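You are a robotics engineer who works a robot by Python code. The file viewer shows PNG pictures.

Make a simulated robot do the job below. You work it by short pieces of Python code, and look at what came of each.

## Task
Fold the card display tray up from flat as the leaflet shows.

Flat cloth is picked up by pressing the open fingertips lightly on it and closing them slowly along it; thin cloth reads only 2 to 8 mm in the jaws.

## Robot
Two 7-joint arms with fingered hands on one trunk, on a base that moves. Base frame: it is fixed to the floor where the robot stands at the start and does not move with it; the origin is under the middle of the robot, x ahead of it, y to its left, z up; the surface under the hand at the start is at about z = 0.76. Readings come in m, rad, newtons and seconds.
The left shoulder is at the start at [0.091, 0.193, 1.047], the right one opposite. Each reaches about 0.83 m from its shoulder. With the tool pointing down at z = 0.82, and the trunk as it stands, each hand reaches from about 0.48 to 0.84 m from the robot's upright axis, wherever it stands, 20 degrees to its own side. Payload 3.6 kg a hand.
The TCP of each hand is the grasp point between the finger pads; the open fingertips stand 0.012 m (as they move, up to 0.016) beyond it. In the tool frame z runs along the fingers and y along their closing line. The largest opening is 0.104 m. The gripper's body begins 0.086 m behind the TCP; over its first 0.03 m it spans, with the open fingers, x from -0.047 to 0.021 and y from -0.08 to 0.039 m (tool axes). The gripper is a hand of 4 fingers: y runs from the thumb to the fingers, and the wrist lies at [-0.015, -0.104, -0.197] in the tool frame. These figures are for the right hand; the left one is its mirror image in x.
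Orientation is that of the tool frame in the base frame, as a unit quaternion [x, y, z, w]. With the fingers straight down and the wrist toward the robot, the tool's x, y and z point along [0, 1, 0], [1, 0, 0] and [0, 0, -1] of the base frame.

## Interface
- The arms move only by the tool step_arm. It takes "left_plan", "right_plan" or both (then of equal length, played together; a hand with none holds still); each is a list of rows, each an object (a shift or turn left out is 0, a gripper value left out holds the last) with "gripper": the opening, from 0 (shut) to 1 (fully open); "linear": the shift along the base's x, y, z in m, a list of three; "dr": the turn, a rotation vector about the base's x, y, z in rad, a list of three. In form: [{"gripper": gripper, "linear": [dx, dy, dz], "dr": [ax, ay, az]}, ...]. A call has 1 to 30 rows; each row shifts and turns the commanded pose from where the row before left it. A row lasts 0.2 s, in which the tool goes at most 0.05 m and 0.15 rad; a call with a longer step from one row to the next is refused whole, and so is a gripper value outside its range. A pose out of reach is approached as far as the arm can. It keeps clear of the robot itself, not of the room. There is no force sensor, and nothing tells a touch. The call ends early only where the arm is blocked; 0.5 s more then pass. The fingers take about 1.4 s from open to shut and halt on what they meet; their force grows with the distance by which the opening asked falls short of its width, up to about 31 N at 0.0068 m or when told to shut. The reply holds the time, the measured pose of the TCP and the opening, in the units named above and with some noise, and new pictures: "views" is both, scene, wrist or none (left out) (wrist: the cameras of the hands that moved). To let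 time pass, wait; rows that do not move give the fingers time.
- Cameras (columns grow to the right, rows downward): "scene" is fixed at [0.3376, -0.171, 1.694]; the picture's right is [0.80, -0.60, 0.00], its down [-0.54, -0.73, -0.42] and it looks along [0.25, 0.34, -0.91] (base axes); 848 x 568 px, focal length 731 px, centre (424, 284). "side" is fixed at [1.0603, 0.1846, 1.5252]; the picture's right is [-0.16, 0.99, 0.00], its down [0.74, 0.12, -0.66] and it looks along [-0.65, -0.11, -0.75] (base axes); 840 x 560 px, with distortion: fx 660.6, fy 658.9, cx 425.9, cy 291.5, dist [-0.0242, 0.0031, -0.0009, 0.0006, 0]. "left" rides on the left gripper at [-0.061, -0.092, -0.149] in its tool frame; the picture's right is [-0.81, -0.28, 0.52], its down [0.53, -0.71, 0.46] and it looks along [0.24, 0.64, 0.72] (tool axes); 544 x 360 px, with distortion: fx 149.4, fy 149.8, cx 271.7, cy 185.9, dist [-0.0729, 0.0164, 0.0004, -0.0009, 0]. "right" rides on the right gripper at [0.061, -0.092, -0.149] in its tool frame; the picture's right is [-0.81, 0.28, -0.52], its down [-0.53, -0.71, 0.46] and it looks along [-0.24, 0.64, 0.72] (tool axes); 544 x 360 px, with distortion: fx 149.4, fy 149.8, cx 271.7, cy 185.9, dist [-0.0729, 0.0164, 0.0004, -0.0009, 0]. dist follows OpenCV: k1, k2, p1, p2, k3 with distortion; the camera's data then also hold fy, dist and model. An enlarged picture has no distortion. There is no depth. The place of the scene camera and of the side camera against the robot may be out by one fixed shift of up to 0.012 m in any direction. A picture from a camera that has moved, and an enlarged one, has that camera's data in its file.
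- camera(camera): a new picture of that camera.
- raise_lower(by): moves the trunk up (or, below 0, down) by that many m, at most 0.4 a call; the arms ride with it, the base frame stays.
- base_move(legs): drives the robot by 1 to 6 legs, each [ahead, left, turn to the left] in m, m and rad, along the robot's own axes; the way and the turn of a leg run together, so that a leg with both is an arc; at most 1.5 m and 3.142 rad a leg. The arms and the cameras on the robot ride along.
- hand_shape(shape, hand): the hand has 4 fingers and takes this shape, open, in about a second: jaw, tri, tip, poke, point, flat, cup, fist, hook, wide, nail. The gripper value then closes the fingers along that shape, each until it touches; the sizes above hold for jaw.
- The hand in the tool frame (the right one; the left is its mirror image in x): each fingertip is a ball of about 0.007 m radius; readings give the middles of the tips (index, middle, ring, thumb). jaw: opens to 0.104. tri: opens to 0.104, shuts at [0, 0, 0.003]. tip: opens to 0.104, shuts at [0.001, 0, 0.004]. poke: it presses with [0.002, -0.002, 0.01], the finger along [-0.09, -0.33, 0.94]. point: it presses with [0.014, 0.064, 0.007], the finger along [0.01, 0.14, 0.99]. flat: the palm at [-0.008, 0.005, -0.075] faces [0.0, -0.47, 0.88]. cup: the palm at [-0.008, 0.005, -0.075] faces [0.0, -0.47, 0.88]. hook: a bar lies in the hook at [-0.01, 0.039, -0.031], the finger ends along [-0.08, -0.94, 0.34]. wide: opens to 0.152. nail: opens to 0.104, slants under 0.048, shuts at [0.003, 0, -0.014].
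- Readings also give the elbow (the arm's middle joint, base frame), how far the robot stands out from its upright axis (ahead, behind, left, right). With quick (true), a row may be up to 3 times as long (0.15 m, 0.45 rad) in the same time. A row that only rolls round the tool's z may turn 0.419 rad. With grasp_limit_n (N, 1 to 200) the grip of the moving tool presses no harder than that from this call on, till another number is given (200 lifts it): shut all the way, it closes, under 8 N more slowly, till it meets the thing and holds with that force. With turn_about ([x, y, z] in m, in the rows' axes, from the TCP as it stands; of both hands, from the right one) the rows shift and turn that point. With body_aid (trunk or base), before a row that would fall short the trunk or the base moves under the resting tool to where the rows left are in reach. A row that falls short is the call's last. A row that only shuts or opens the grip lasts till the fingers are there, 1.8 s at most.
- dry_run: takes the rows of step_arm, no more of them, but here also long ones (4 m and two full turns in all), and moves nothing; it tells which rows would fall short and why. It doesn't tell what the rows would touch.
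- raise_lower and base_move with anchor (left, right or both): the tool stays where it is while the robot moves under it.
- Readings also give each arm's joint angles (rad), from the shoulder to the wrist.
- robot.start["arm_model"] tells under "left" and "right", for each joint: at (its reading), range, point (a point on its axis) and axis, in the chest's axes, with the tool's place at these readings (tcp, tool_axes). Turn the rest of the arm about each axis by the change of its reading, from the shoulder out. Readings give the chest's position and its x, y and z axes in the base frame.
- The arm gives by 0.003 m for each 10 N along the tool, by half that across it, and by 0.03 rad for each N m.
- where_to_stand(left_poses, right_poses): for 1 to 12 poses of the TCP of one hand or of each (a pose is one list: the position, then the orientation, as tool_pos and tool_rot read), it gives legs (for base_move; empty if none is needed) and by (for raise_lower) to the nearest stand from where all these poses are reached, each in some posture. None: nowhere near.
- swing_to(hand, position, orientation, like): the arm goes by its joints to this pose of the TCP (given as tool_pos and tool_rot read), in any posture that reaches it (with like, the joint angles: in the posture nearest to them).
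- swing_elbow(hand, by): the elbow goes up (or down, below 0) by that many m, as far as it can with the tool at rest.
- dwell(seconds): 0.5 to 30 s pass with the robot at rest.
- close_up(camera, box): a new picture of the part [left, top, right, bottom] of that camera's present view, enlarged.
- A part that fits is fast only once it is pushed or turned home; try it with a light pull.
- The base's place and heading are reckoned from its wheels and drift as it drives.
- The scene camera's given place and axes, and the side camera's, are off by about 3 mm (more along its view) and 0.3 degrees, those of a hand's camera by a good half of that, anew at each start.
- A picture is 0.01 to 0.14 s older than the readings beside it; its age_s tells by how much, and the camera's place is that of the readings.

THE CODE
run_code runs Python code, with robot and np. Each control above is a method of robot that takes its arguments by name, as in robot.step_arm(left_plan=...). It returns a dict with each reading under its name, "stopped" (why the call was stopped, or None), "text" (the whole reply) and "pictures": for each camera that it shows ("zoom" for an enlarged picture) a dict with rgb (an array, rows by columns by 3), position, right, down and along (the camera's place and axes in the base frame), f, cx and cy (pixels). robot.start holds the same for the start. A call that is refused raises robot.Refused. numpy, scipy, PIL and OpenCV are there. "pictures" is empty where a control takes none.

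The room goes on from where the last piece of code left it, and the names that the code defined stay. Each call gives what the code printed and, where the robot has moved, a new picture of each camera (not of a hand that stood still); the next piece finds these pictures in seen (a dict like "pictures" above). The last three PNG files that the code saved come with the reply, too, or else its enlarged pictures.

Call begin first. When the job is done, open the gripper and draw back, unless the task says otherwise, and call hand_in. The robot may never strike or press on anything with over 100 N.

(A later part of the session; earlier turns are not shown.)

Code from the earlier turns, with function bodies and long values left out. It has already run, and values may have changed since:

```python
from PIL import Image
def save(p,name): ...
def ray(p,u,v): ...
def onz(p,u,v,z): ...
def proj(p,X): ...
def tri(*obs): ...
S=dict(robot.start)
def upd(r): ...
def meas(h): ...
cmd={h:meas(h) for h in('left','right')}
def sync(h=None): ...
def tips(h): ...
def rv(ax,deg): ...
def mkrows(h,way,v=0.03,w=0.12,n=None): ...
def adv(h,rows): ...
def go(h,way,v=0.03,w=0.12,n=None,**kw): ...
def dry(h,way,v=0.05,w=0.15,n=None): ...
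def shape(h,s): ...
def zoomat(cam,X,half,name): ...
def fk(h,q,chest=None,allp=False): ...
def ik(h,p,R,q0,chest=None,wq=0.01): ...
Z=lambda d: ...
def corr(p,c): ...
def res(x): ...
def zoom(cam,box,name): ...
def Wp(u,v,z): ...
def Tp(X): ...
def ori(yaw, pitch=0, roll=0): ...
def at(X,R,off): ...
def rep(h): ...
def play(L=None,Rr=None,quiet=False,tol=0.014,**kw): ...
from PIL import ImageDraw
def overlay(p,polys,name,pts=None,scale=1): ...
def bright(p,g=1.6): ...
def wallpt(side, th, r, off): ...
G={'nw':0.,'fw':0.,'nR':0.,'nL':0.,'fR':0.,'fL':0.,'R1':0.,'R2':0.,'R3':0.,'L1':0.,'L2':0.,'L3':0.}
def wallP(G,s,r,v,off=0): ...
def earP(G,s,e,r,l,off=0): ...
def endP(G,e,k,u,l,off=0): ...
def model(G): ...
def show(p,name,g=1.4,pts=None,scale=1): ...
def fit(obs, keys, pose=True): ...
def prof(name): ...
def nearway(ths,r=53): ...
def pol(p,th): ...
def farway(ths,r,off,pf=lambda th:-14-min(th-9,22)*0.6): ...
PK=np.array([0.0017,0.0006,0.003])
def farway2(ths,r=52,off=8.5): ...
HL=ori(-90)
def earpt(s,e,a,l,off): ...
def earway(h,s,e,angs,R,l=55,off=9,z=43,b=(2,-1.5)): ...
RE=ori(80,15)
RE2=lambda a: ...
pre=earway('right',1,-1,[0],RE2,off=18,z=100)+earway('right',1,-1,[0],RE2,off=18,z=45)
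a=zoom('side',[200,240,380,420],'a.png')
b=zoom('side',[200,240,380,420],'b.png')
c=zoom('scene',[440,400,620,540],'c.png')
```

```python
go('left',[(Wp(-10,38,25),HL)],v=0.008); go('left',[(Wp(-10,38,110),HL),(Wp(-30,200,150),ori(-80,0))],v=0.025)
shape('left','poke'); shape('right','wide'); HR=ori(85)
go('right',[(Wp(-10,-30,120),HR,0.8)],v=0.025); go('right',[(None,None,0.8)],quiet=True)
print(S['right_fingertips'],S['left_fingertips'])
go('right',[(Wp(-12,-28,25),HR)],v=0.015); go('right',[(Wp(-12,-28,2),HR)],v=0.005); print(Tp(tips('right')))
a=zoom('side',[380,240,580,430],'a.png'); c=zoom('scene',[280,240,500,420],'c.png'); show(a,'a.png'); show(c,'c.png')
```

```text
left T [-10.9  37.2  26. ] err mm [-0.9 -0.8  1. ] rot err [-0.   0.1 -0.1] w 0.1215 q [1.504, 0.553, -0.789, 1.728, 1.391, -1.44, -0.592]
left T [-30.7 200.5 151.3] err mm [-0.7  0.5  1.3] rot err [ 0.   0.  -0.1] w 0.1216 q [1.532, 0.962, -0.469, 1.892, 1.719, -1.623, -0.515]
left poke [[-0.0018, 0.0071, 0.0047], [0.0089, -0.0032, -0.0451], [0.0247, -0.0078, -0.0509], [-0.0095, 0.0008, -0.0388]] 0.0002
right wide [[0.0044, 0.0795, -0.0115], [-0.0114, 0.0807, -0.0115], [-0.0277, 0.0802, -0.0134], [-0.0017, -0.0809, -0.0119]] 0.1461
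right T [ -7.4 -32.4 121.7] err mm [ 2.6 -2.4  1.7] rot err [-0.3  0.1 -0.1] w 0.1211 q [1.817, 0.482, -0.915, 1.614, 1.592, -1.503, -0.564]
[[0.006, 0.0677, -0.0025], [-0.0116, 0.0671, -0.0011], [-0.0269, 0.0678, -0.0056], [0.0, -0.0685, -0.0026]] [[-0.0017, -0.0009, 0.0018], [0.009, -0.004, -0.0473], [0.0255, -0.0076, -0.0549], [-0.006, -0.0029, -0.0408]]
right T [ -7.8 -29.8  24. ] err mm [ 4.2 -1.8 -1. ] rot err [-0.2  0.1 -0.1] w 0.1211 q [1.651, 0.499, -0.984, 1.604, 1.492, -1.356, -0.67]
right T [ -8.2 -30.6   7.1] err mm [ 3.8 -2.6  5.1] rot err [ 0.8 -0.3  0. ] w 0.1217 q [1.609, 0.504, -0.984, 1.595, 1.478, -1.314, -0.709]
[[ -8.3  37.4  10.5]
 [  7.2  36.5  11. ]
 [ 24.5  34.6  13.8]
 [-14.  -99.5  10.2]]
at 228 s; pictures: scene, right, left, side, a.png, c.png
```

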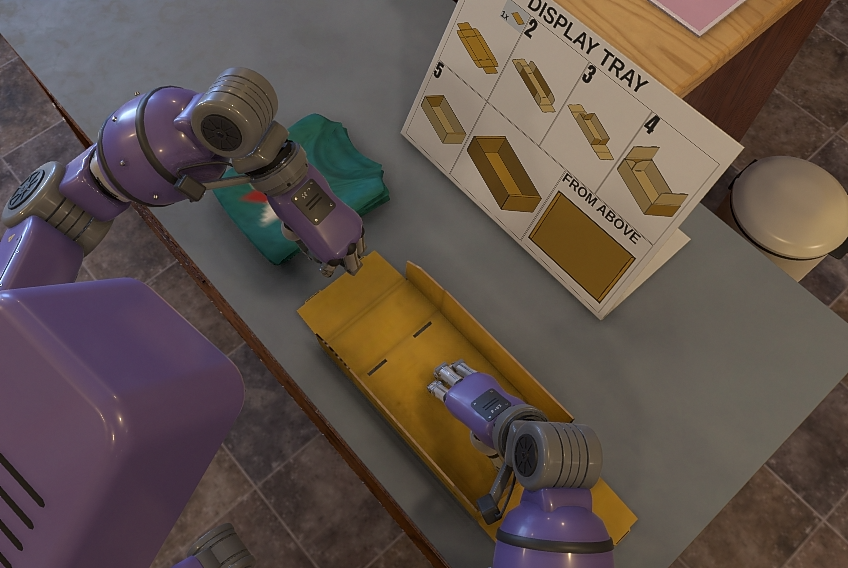

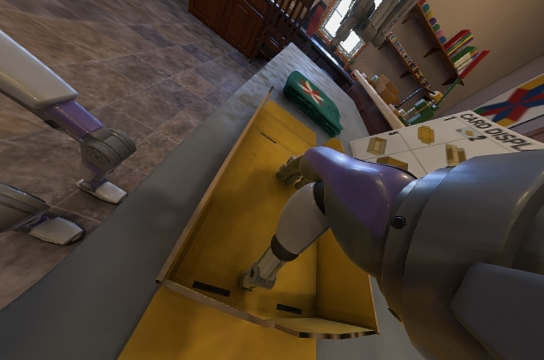

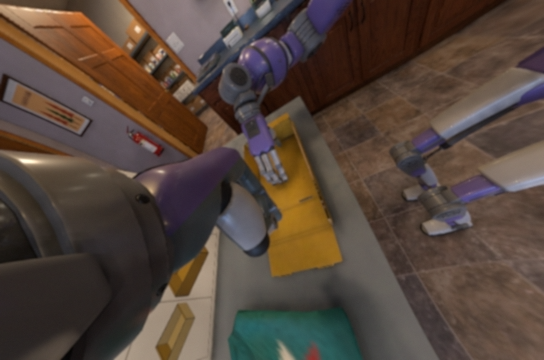

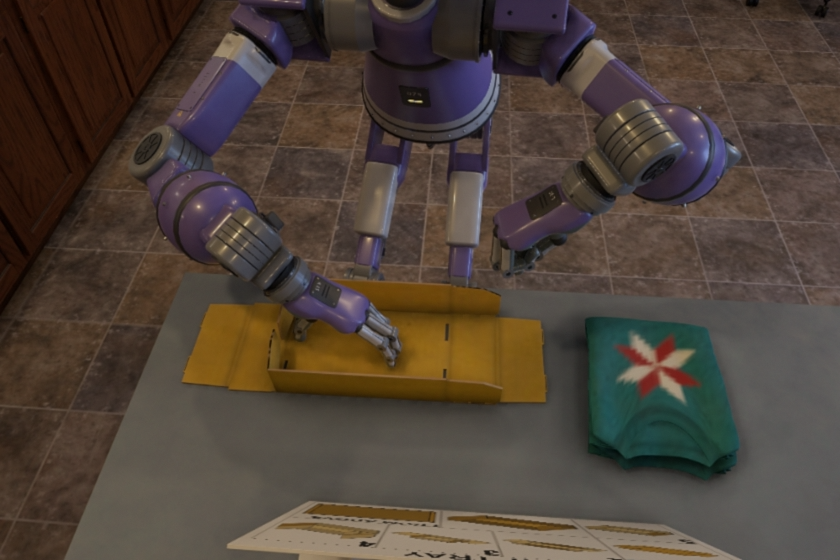

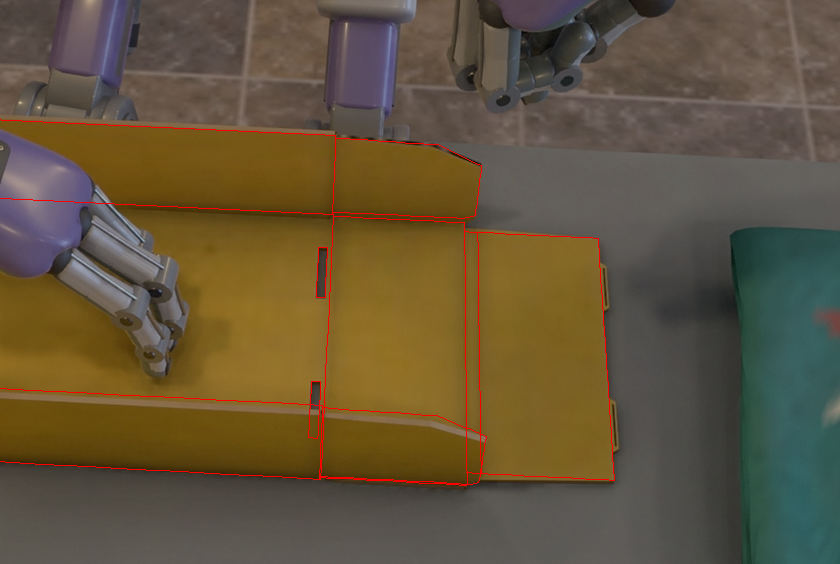

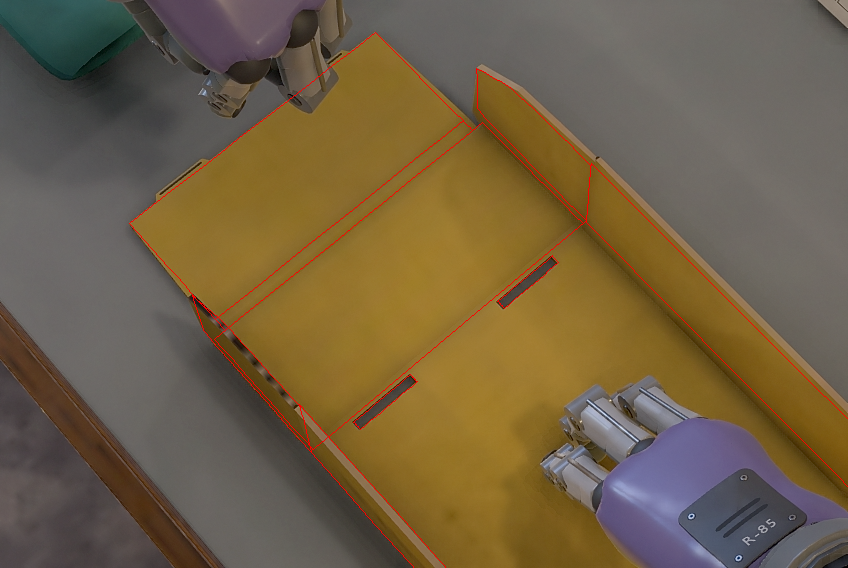

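```python
G['fw']=88; G['nw']=90
LE=ori(-80,15); B=(0,0)
pre=earway('left',-1,1,[0],LE,off=18,z=105,b=B)+earway('left',-1,1,[0],LE,off=18,b=B)
LE2=lambda a: ori(-62-18*min(a/90,1),8+7*min(a/90,1))
pre2=earway('left',1,1,[0],LE2,off=19,z=105,b=B)+earway('left',1,1,[0],LE2,off=19,z=45,b=B)
print(dry('left',pre+earway('left',-1,1,range(0,130,15),LE,b=B)+pre2+earway('left',1,1,range(0,130,15),LE2,b=B),n=1))
go('left',pre[:1],v=0.025); go('left',pre[1:],v=0.012)
go('left',earway('left',-1,1,list(range(0,121,6))+[123],LE,b=B),v=0.006); upd(robot.dwell(seconds=0.5))
a=zoom('side',[380,240,580,430],'a.png'); G['nL']=123; show(a,'a.png')
go('left',earway('left',-1,1,[110,95,80,68],LE,b=B),v=0.008)
go('left',earway('left',-1,1,[68],LE,z=105,b=B)+pre2[:1],v=0.02)
b=zoom('side',[380,240,580,430],'b.png'); G['nL']=85; show(b,'b.png')
```

```text
every row is in reach
left fingertips at the last pose, as now bent (base frame): [[0.544, 0.113, 0.806], [0.55, 0.131, 0.853], [0.564, 0.141, 0.86], [0.536, 0.125, 0.847]]
left T [-93.5 172.5 109. ] err mm [1.1 0.3 1.3] rot err [ 0.3 -0.2  0.1] w 0.0002 q [0.983, 1.166, -0.204, 2.182, 1.861, -1.175, -0.621]
left T [-95.1 172.3  46.4] err mm [-0.5  0.2  0.7] rot err [ 0.3 -0.2  0.1] w 0.0002 q [0.819, 1.133, -0.225, 2.152, 1.78, -1.084, -0.747]
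left T [-25.9  93.4  46.4] err mm [-0.4 -1.3  0.7] rot err [ 0.3 -0.2  0.1] w 0.0002 q [1.215, 0.794, -0.513, 1.936, 1.538, -1.215, -0.607]
left T [-29.1 147.3  46.8] err mm [-0.2  1.2  1.1] rot err [ 0.3 -0.2  0.1] w 0.0002 q [1.129, 0.909, -0.408, 1.916, 1.67, -1.229, -0.735]
left T [ 97.6 172.  107.6] err mm [-0.4 -0.2 -0.3] rot err [-0.2  0.1 -0. ] w 0.0002 q [1.569, 0.745, -0.543, 1.517, 1.445, -1.379, -0.518]
at 242 s; pictures: scene, left, side, a.png, b.png
```

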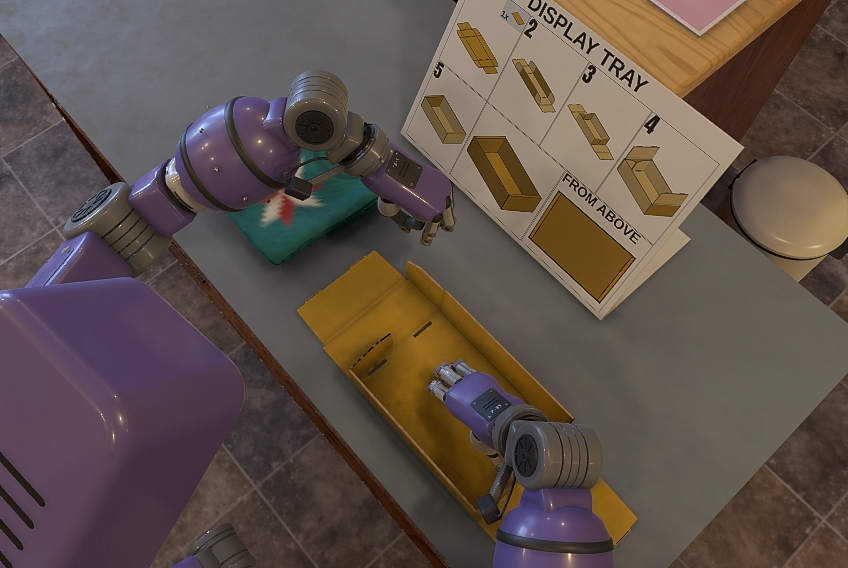

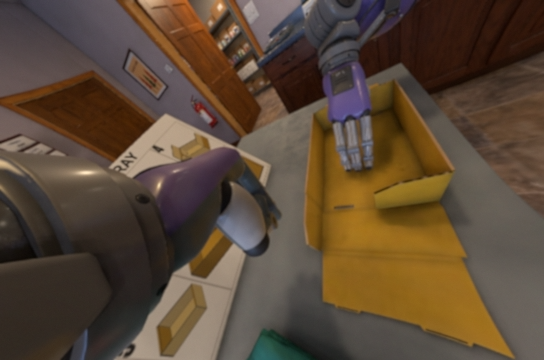

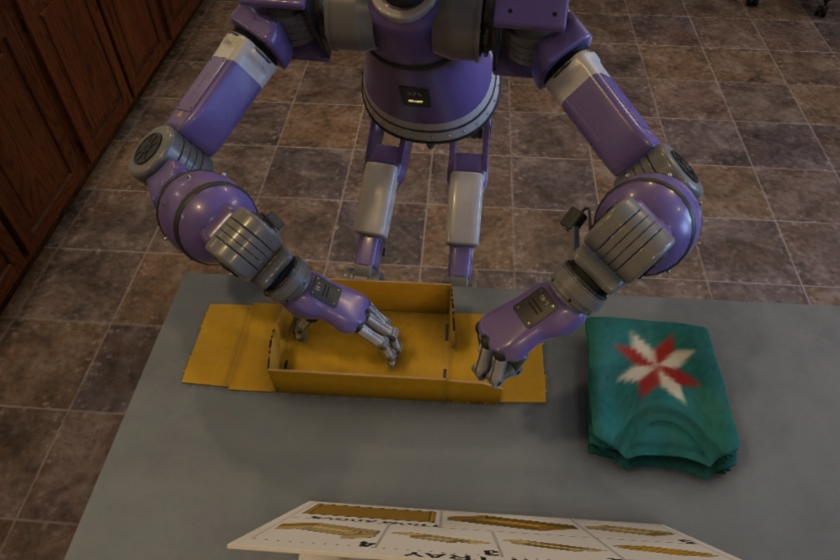

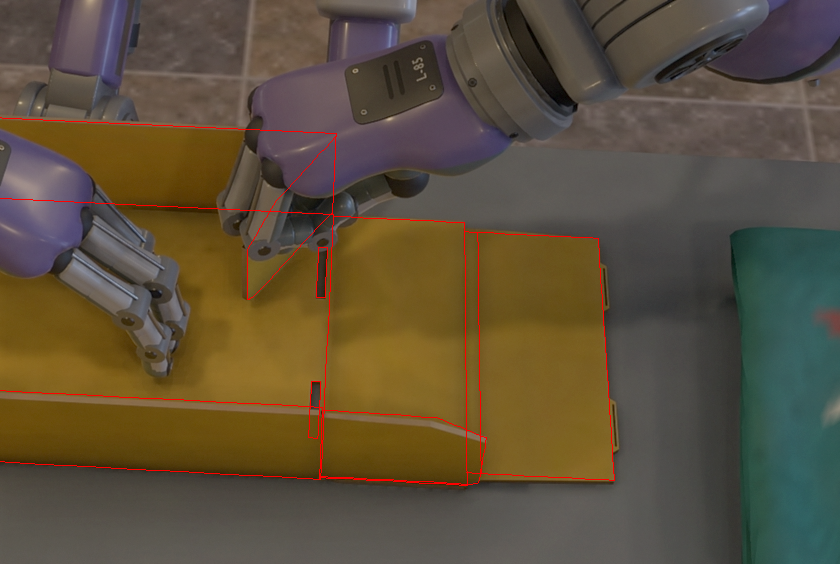

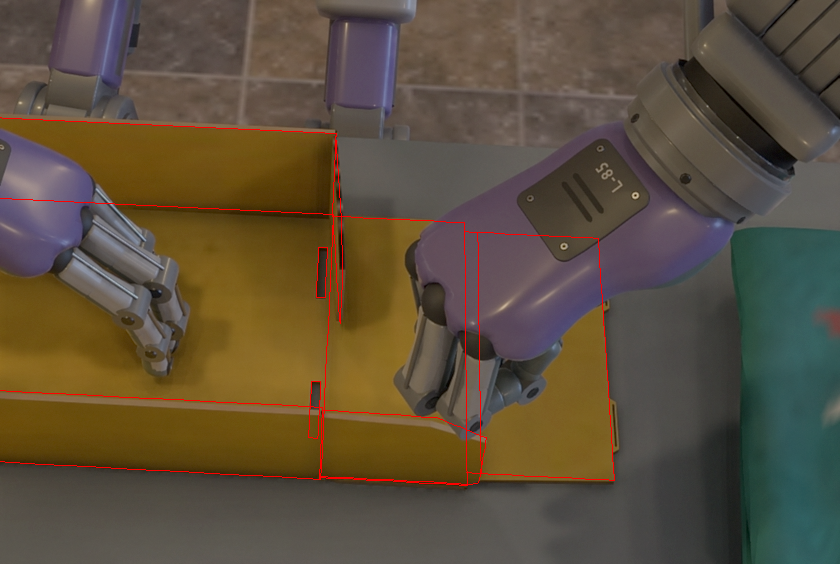

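```python
go('left',pre2[1:],v=0.012)
go('left',earway('left',1,1,list(range(0,121,6))+[124],LE2,z=44,b=B),v=0.006); upd(robot.dwell(seconds=0.5))
a=zoom('side',[380,240,580,430],'a.png'); G['fL']=124; show(a,'a.png')
go('left',earway('left',1,1,[110,95,80,68],LE2,b=B),v=0.008)
go('left',earway('left',1,1,[68],LE2,z=105,b=B)+[(Wp(-10,290,150),ori(-85,0))],v=0.02)
b=zoom('side',[380,240,620,450],'b.png'); G['fL']=85; show(b,'b.png'); c=zoom('scene',[280,240,500,420],'c.png'); show(c,'c.png')
```

```text
left T [ 97.2 173.7  48.3] err mm [-0.8  1.5  0.4] rot err [-0.1 -0.  -0. ] w 0.0002 q [1.456, 0.756, -0.572, 1.51, 1.435, -1.26, -0.593]
left T [26.4 93.5 48.8] err mm [-2.4 -0.4  2.1] rot err [ 0. -0. -0.] w 0.0002 q [1.356, 0.7, -0.562, 1.686, 1.569, -1.267, -0.728]
left T [ 30.7 146.1  46.5] err mm [-1.  -0.   0.7] rot err [-0.1 -0.1 -0. ] w 0.0002 q [1.3, 0.808, -0.496, 1.702, 1.599, -1.267, -0.737]
left T [-10.1 290.3 152. ] err mm [-0.1  0.3  2. ] rot err [-0.  -0.   0.1] w 0.0002 q [1.545, 1.047, -0.433, 1.623, 1.813, -1.747, -0.871]
at 254 s; pictures: scene, left, side, a.png, b.png, c.png
```

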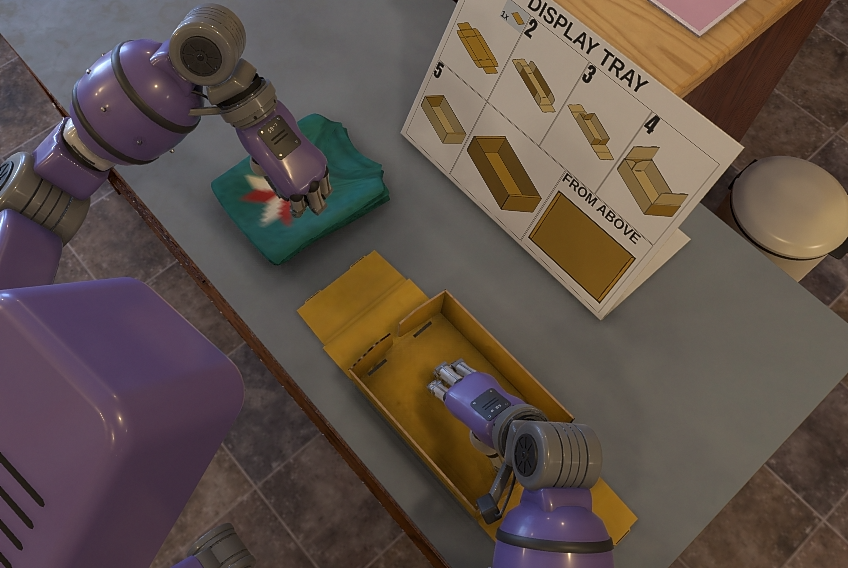

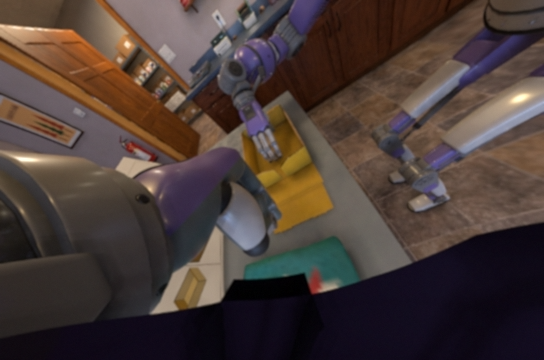

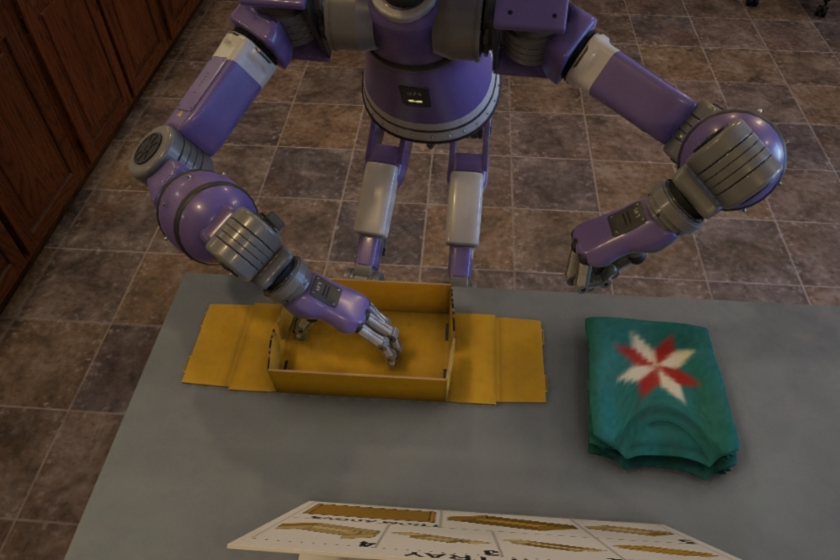

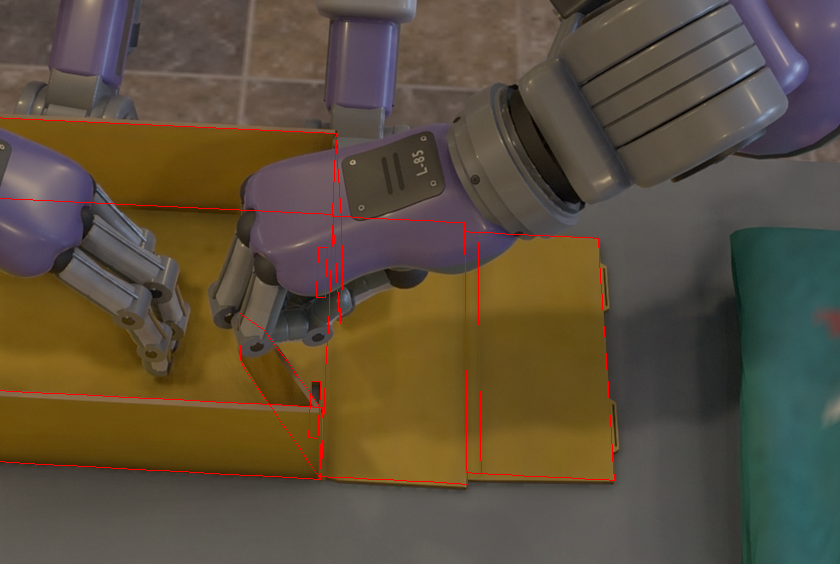

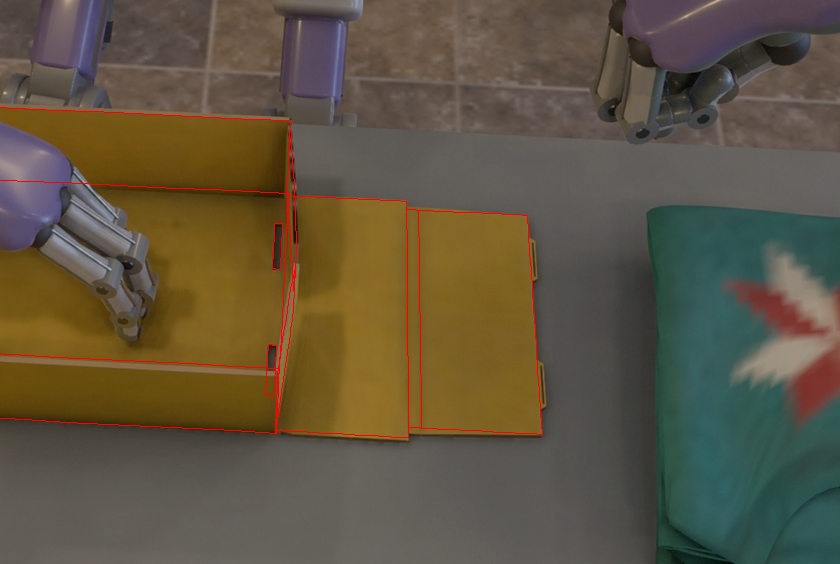

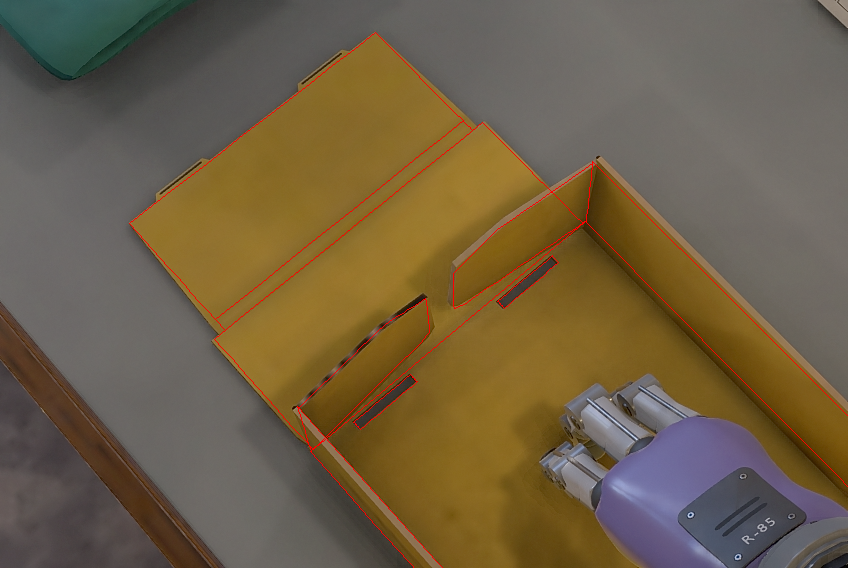

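```python
go('right',[(Wp(-12,-28,25),HR)],v=0.008,quiet=True); upd(robot.dwell(seconds=0.5)); sync('right'); HR=ori(87)
go('right',[(Wp(-8,-40,28),HR,0.69)]); go('right',[(None,None,0.69)],quiet=True); print(S['right_fingertips'])
go('right',[(Wp(-8,-40,6),HR)],v=0.005); print(Tp(tips('right')))
LN=ori(-72,4)
go('left',[(Wp(-10,235,110),LN)],v=0.02); shape('left','nail'); go('left',[(None,None,0.45)],quiet=True); upd(robot.dwell(seconds=0.6)); print(S['left_fingertips'],S['left_grip_width'])
THL=np.array(S['left_fingertips'][3])
go('left',[at(Wp(0,260,40),LN,THL)],v=0.015); go('left',[at(Wp(0,260,14),LN,THL)],v=0.006)
for z in (10,8,6,4.5):
    go('left',[at(Wp(0,260,z),LN,THL)],quiet=True); upd(robot.dwell(seconds=0.5)); rep('left'); print(z,Tp(tips('left'))[[0,3]].tolist())
a=zoomat('side',Wp(0,255,15),60,'a.png'); b=zoom('left',[225,190,315,280],'b.png')
```

```text
right T [ -7.5 -38.3  28.3] err mm [0.5 1.7 0.3] rot err [-0.   0.3  0.2] w 0.1081 q [1.653, 0.508, -0.965, 1.585, 1.525, -1.386, -0.731]
[[0.0053, 0.055, 0.0037], [-0.0116, 0.0595, 0.004], [-0.0269, 0.0605, 0.0004], [0.0002, -0.0596, 0.0016]]
right T [ -7.8 -39.9  11.1] err mm [0.2 0.1 5.1] rot err [ 1.3 -0.2  0.1] w 0.105 q [1.611, 0.511, -0.963, 1.576, 1.515, -1.347, -0.77]
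[[-10.2  15.4   8.6]
 [  5.9  19.4   9.2]
 [ 22.2  19.2  12.1]
 [-11.  -99.3   8.2]]
left T [-10.6 234.4 112.3] err mm [-0.6 -0.6  2.3] rot err [-0.1 -0.  -0.1] w 0.0002 q [1.353, 1.08, -0.424, 1.841, 1.728, -1.422, -0.609]
left nail [[-0.0012, 0.057, 0.0035], [0.009, -0.004, -0.0473], [0.0255, -0.0076, -0.0549], [-0.0003, -0.0574, 0.002]] 0.0924
[[-0.0008, 0.0297, -0.0146], [0.009, -0.004, -0.0473], [0.0259, -0.007, -0.0561], [-0.0014, -0.0308, -0.0152]] 0.0463
left T [  9.7 227.6  29.2] err mm [-1.5 -2.6  2.2] rot err [-0.4 -0.1 -0.1] w 0.0463 q [1.232, 0.993, -0.482, 1.733, 1.621, -1.302, -0.75]
left T [  9.6 232.4   1.3] err mm [-1.5  2.2  0.3] rot err [-0.5  0.  -0.1] w 0.0463 q [1.183, 0.984, -0.485, 1.712, 1.607, -1.262, -0.798]
left T [  9.5 230.4  -1.3] err mm [-1.6  0.2  1.7] rot err [-0.4 -0.1 -0.1] w 0.0463 q [1.176, 0.981, -0.487, 1.705, 1.604, -1.255, -0.805]
10 [[17.5, 203.1, 15.5], [-1.6, 260.4, 11.5]]
left T [  9.7 229.7  -2.4] err mm [-1.5 -0.5  2.6] rot err [-0.4 -0.1 -0.1] w 0.0463 q [1.175, 0.977, -0.489, 1.705, 1.6, -1.253, -0.806]
8 [[17.7, 202.4, 14.4], [-1.4, 259.7, 10.4]]
left T [  9.9 230.1  -4.5] err mm [-1.3 -0.1  2.5] rot err [-0.3  0.1 -0.3] w 0.0463 q [1.169, 0.977, -0.489, 1.703, 1.6, -1.248, -0.81]
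6 [[17.9, 202.7, 12.3], [-1.1, 260.0, 8.4]]
left T [ 10.1 229.4  -4.6] err mm [-1.  -0.8  3.9] rot err [-0.3  0.1 -0.3] w 0.0464 q [1.171, 0.976, -0.49, 1.703, 1.599, -1.248, -0.808]
4.5 [[18.1, 202.0, 12.2], [-0.9, 259.3, 8.3]]
at 273 s; pictures: scene, right, left, side, a.png, b.png
```

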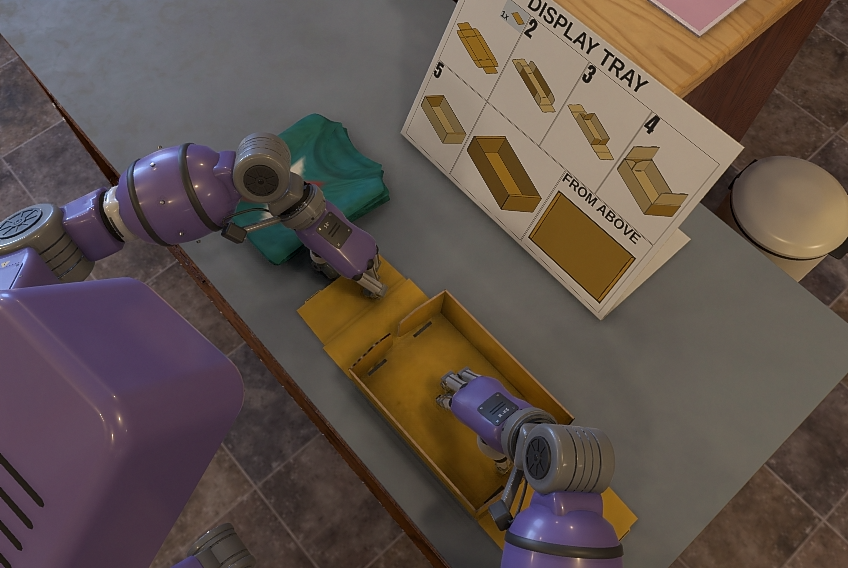

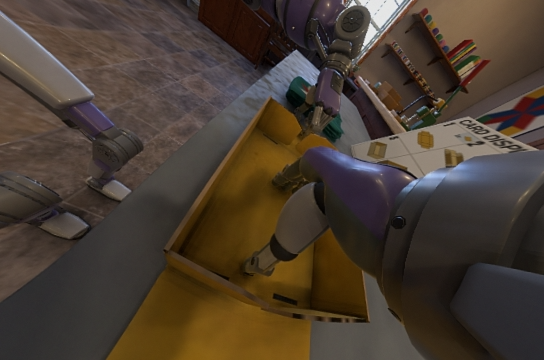

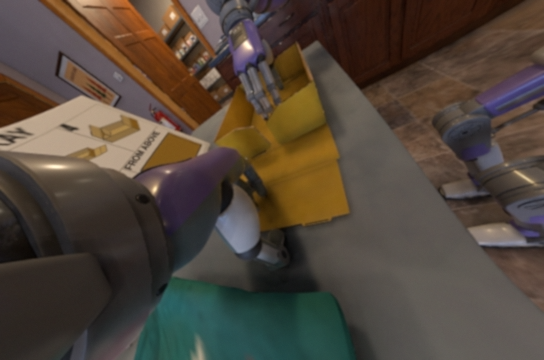

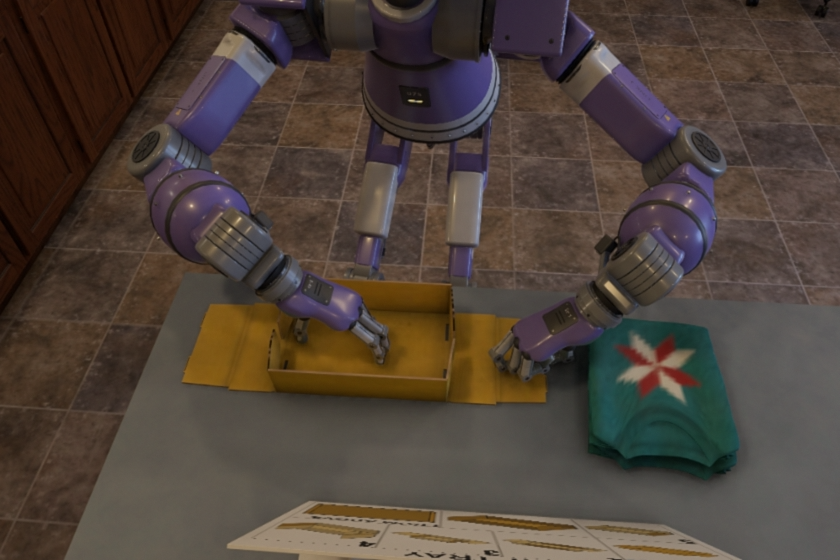

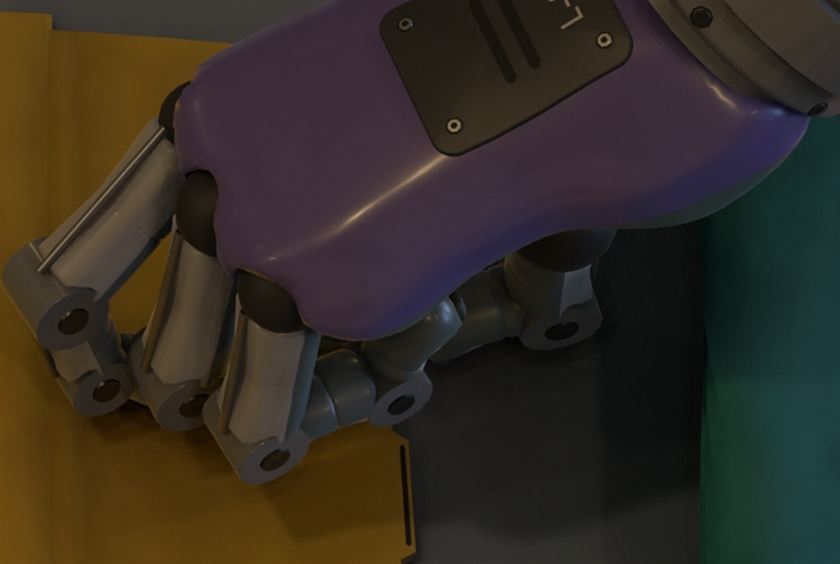

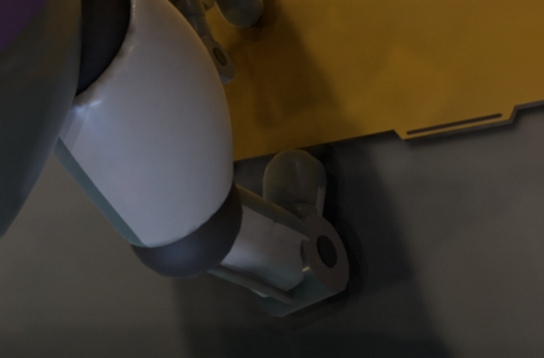

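```python
for v in(255,252,250.5):
    go('left',[at(Wp(0,v,4),LN,THL)],v=0.0015,quiet=True); upd(robot.dwell(seconds=0.5)); rep('left'); print(v,Tp(tips('left'))[3],S['left_fingertips'][3])
a=zoom('left',[235,200,305,270],'a.png')
go('left',[at(Wp(0,250.5,9),LN,THL),at(Wp(0,250,16),ori(-72,7),THL),at(Wp(0,248,27),ori(-72,12),THL)],v=0.002); print(Tp(tips('left'))[3],S['left_fingertips'][3])
b=zoom('left',[235,200,305,270],'b.png'); c=zoom('side',[400,270,600,430],'c.png'); show(c,'c.png')
```

```text
left T [ 10.1 225.3  -5.7] err mm [-1.   0.1  3.3] rot err [-0.2 -0.  -0.1] w 0.0466 q [1.175, 0.97, -0.496, 1.709, 1.588, -1.248, -0.798]
255 [ -0.4 255.4   6.9] [-0.0008, -0.0309, -0.0149]
left T [  9.8 224.8  -5.9] err mm [-1.4  2.6  3.1] rot err [ 0.2 -0.3 -0.1] w 0.0467 q [1.178, 0.967, -0.499, 1.714, 1.576, -1.248, -0.791]
252 [ -1.5 256.1   5.8] [-0.0011, -0.0324, -0.014]
left T [ 10.6 223.4  -6.3] err mm [-0.6  2.7  2.7] rot err [ 0.2 -0.2 -0.1] w 0.0463 q [1.182, 0.963, -0.501, 1.712, 1.574, -1.25, -0.789]
250.5 [  0.2 253.5   6.5] [-0.0006, -0.0309, -0.0149]
left T [ 10.4 219.1  19.7] err mm [-1.2  2.3  1.2] rot err [ 0.3 -0.1  0. ] w 0.0463 q [1.119, 0.986, -0.405, 1.726, 1.7, -1.199, -0.848]
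[ -0.8 250.3  26.9] [-0.001, -0.031, -0.0138]
at 282 s; pictures: scene, right, left, side, a.png, b.png, c.png
```

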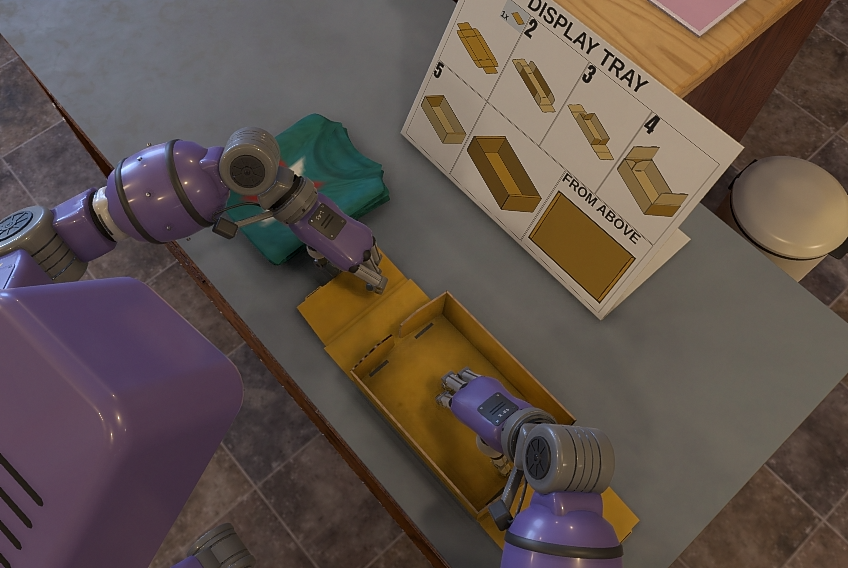

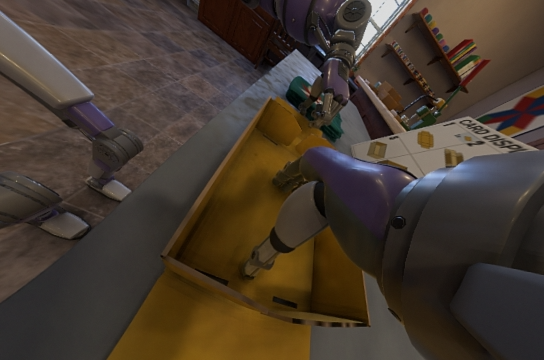

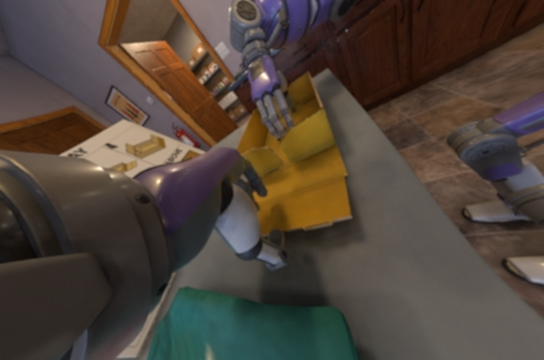

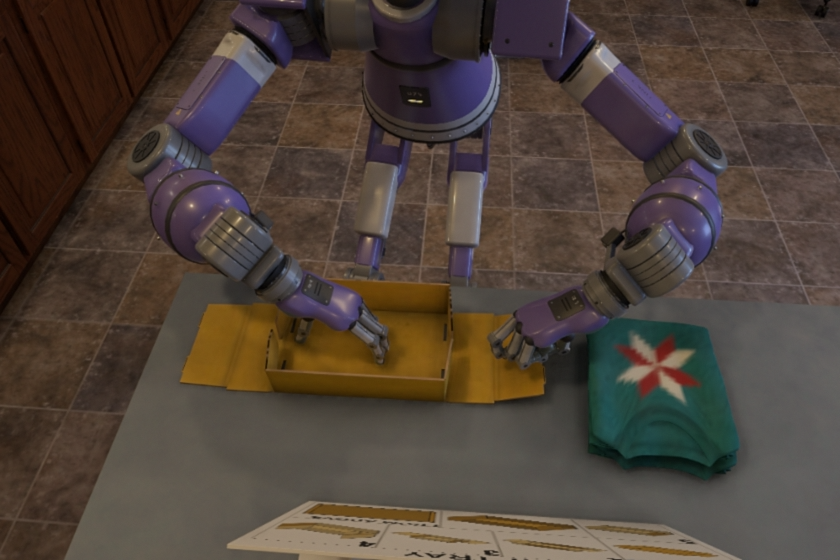

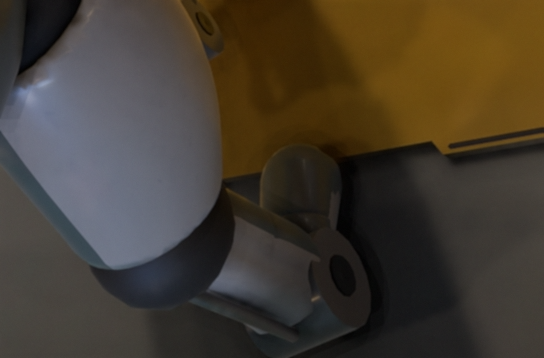

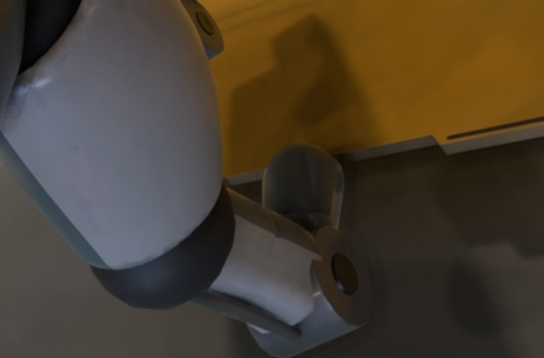

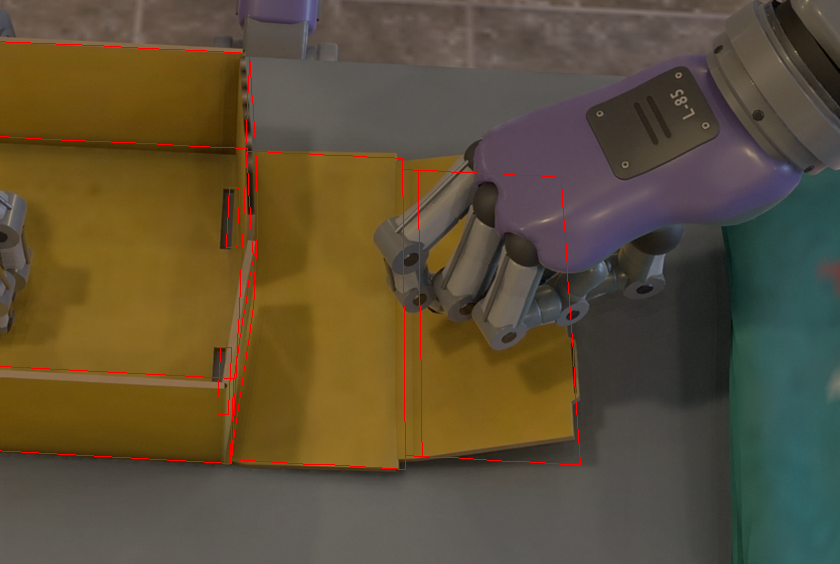

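```python
def endP(G,e,k,u,l,off=0):
    n='R' if e<0 else 'L'; Ls=[66,6.5,60]; a=0; y=116.;z=2.
    for i in range(k+1):
        a+=np.radians(G[n+str(i+1)]); d=l if i==k else Ls[i]; y+=d*np.cos(a); z+=d*np.sin(a)
    return np.array([u,e*(y+off*np.sin(a)),z-off*np.cos(a)])
d=zoom('scene',[280,240,480,400],'a.png'); show(d,'a.png')
fit([(c,(222,189),(-56.2,109.5,2)),(c,(215,347),(24.8,109.5,2)),(c,(399,467),lambda G:endP(G,1,0,76.5,66)),(c,(396,153),lambda G:endP(G,1,0,-76.5,66)),(c,(574,436),lambda G:endP(G,1,2,70.5,60))],['L1','L2'])
e=zoom('side',[170,240,390,440],'b.png'); show(e,'b.png')
```

```text
c [0.5304 0.012 ] yaw 5.7 {'L1': 2.6, 'L2': 12.4} res mm [0.4 0.6 0.6 0.6 0.2]
at 282 s; pictures: a.png, b.png
```

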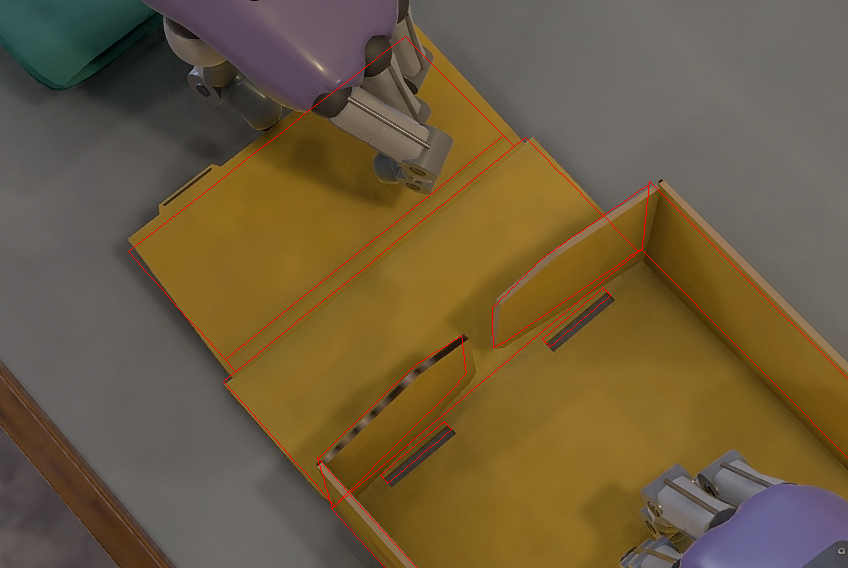

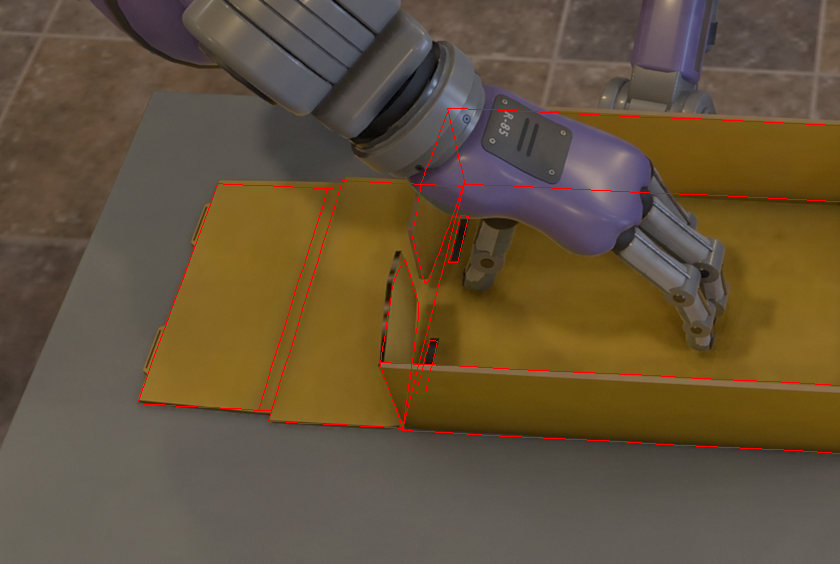

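```python
def tipedge(w,k):
    w,f=np.radians([w,w+k]); return np.array([116+66*np.cos(w)+66.5*np.cos(f),2+66*np.sin(w)+66.5*np.sin(f)])
def rot2(x,deg):
    t=np.radians(deg); return np.array([x[0]*np.cos(t)-x[1]*np.sin(t),x[0]*np.sin(t)+x[1]*np.cos(t)])
tc=Tp(cmd['left'][0]+cmd['left'][1].apply(THL)); rel=tc[1:]-tipedge(2.6,12.4); print(tc,rel)
def liftway(h,e,states,TT,rel,p0,u=0,yw=72):
    way=[]
    for w,k,p in states:
        v,z=tipedge(w,k)+rot2(rel,(p-p0)); way.append(at(Wp(u,e*v,z),ori(-e*yw,p),TT))
    return way
go('left',liftway('left',1,[(5,16,16),(8,20,20),(12,24,24),(16,28,27)],THL,rel,12),v=0.003); print(Tp(tips('left'))[3],S['left_fingertips'][3])
b=zoom('left',[235,200,305,270],'b.png'); c=zoom('side',[400,250,600,430],'c.png'); G.update(L1=16,L2=28); show(c,'c.png')
```

```text
[ -0.5 250.6  27. ] [4.4339 4.7946]
left T [ 10.7 198.   73.1] err mm [-1.2 -0.1  0.5] rot err [ 0.2 -0.1  0.3] w 0.0457 q [1.033, 0.983, -0.258, 1.77, 1.909, -1.101, -0.918]
[ -1.  230.   72.7] [-0.001, -0.0306, -0.0151]
at 287 s; pictures: scene, left, side, b.png, c.png
```

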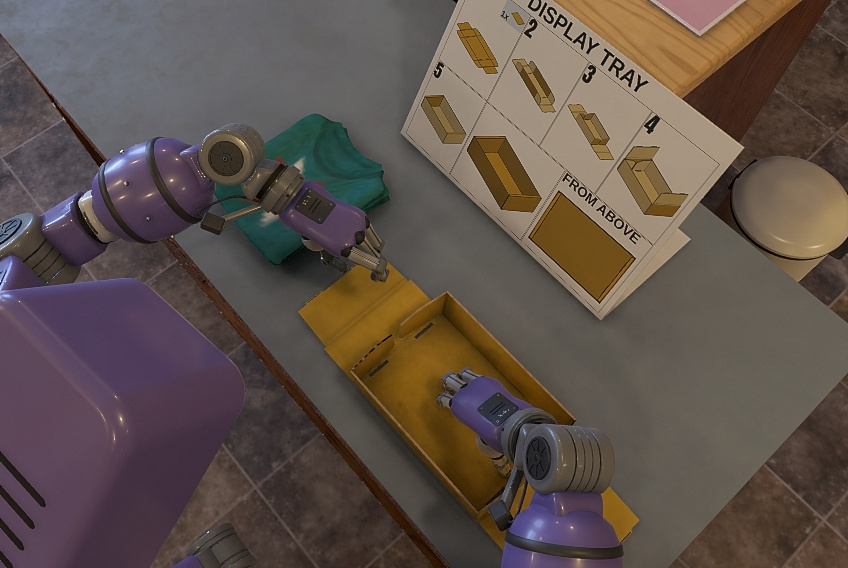

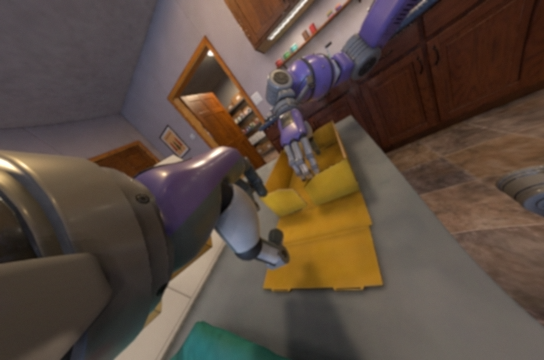

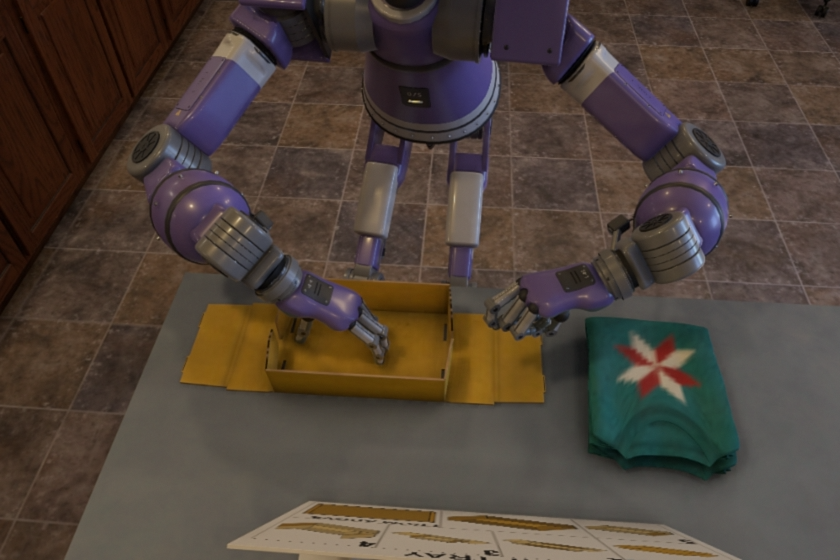

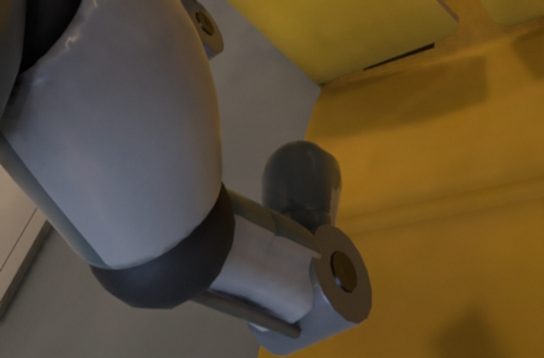

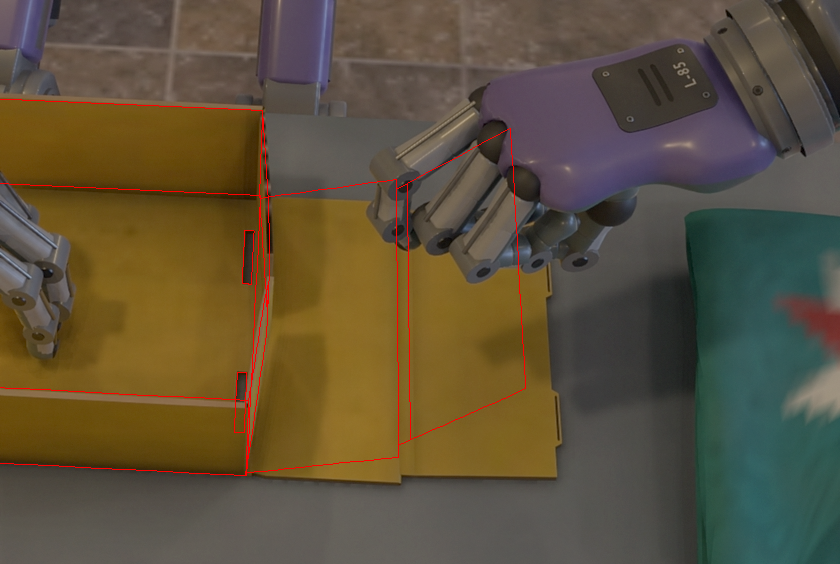

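```python
G.update(L1=0,L2=0); LN=ori(-75,4)
go('left',[at(Wp(0,260,50),LN,THL),at(Wp(0,260,14),LN,THL)],v=0.012)
go('right',[(cmd['right'][0]+[0,0,-0.003],None)],quiet=True)
go('left',[at(Wp(0,260,4),LN,THL)],v=0.004,quiet=True)
go('left',[at(Wp(0,252,4),LN,THL)],v=0.0015); print(Tp(tips('left'))[3])
def liftway(h,e,states,TT,rel,u=0,yw=75):
    way=[]
    for w,k,p in states:
        v,z=tipedge(w,k)+rot2(rel,4-p); way.append(at(Wp(u,e*v,z),ori(-e*yw,p),TT))
    return way
rel=np.array([4.8,4.2]); ims=[]
def snap(cam,box,label=''):
    z=zoom(cam,box,'t.png'); im=Image.fromarray(bright(z)['rgb']); ImageDraw.Draw(im).text((8,8),label,fill='white'); ims.append(im); return z
def mont(name,cols=2):
    W_=max(i.size[0] for i in ims);H_=max(i.size[1] for i in ims); m=Image.new('RGB',(cols*W_,H_*((len(ims)+cols-1)//cols)))
    for i,im in enumerate(ims): m.paste(im,((i%cols)*W_,(i//cols)*H_))
    m.save(name); ims.clear()
snap('left',[235,200,305,270],'0')
for st in([(1,3,4),(2,8,3),(3,12,2)],[(4,16,0),(5,20,-2)],[(6,25,-4),(7,30,-6)]):
    go('left',liftway('left',1,st,THL,rel),v=0.002); print(st[-1],Tp(tips('left'))[3],S['left_fingertips'][3]); snap('left',[235,200,305,270],str(st[-1]))
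mont('a.png'); c=zoom('side',[400,250,600,430],'c.png'); G.update(L1=7,L2=30); show(c,'c.png')
```

```text
left T [  9.3 228.6   3.4] err mm [-0.3 -1.1  2.4] rot err [ 0.1 -0.2  0.1] w 0.0457 q [1.208, 0.976, -0.504, 1.702, 1.616, -1.285, -0.833]
left T [  9.6 224.4  -5.5] err mm [0.1 2.7 3.5] rot err [ 0.3 -0.3  0.2] w 0.0476 q [1.203, 0.958, -0.515, 1.702, 1.593, -1.271, -0.827]
[ -0.6 255.9   6.6]
left T [  7.4 223.7  13.6] err mm [-2.1  2.8  0.7] rot err [-0.1 -0.   0.1] w 0.0468 q [1.257, 0.96, -0.524, 1.724, 1.585, -1.328, -0.766]
(3, 12, 2) [ -1.5 253.9  27.3] [-0.0007, -0.0309, -0.0148]
left T [  7.7 219.6  27.6] err mm [-1.5  2.1  3.3] rot err [ 0.  -0.1  0.1] w 0.0468 q [1.335, 0.941, -0.564, 1.742, 1.532, -1.403, -0.691]
(5, 20, -2) [ -0.9 248.7  43.4] [-0.0007, -0.0309, -0.0148]
left T [  7.8 211.8  37.2] err mm [-1.1  0.9  0.5] rot err [-0.3  0.  -0.1] w 0.0472 q [1.41, 0.906, -0.609, 1.754, 1.484, -1.48, -0.618]
(7, 30, -6) [ -0.4 239.9  55. ] [-0.0007, -0.0309, -0.0148]
at 297 s; pictures: scene, left, side, t.png, a.png, c.png
```

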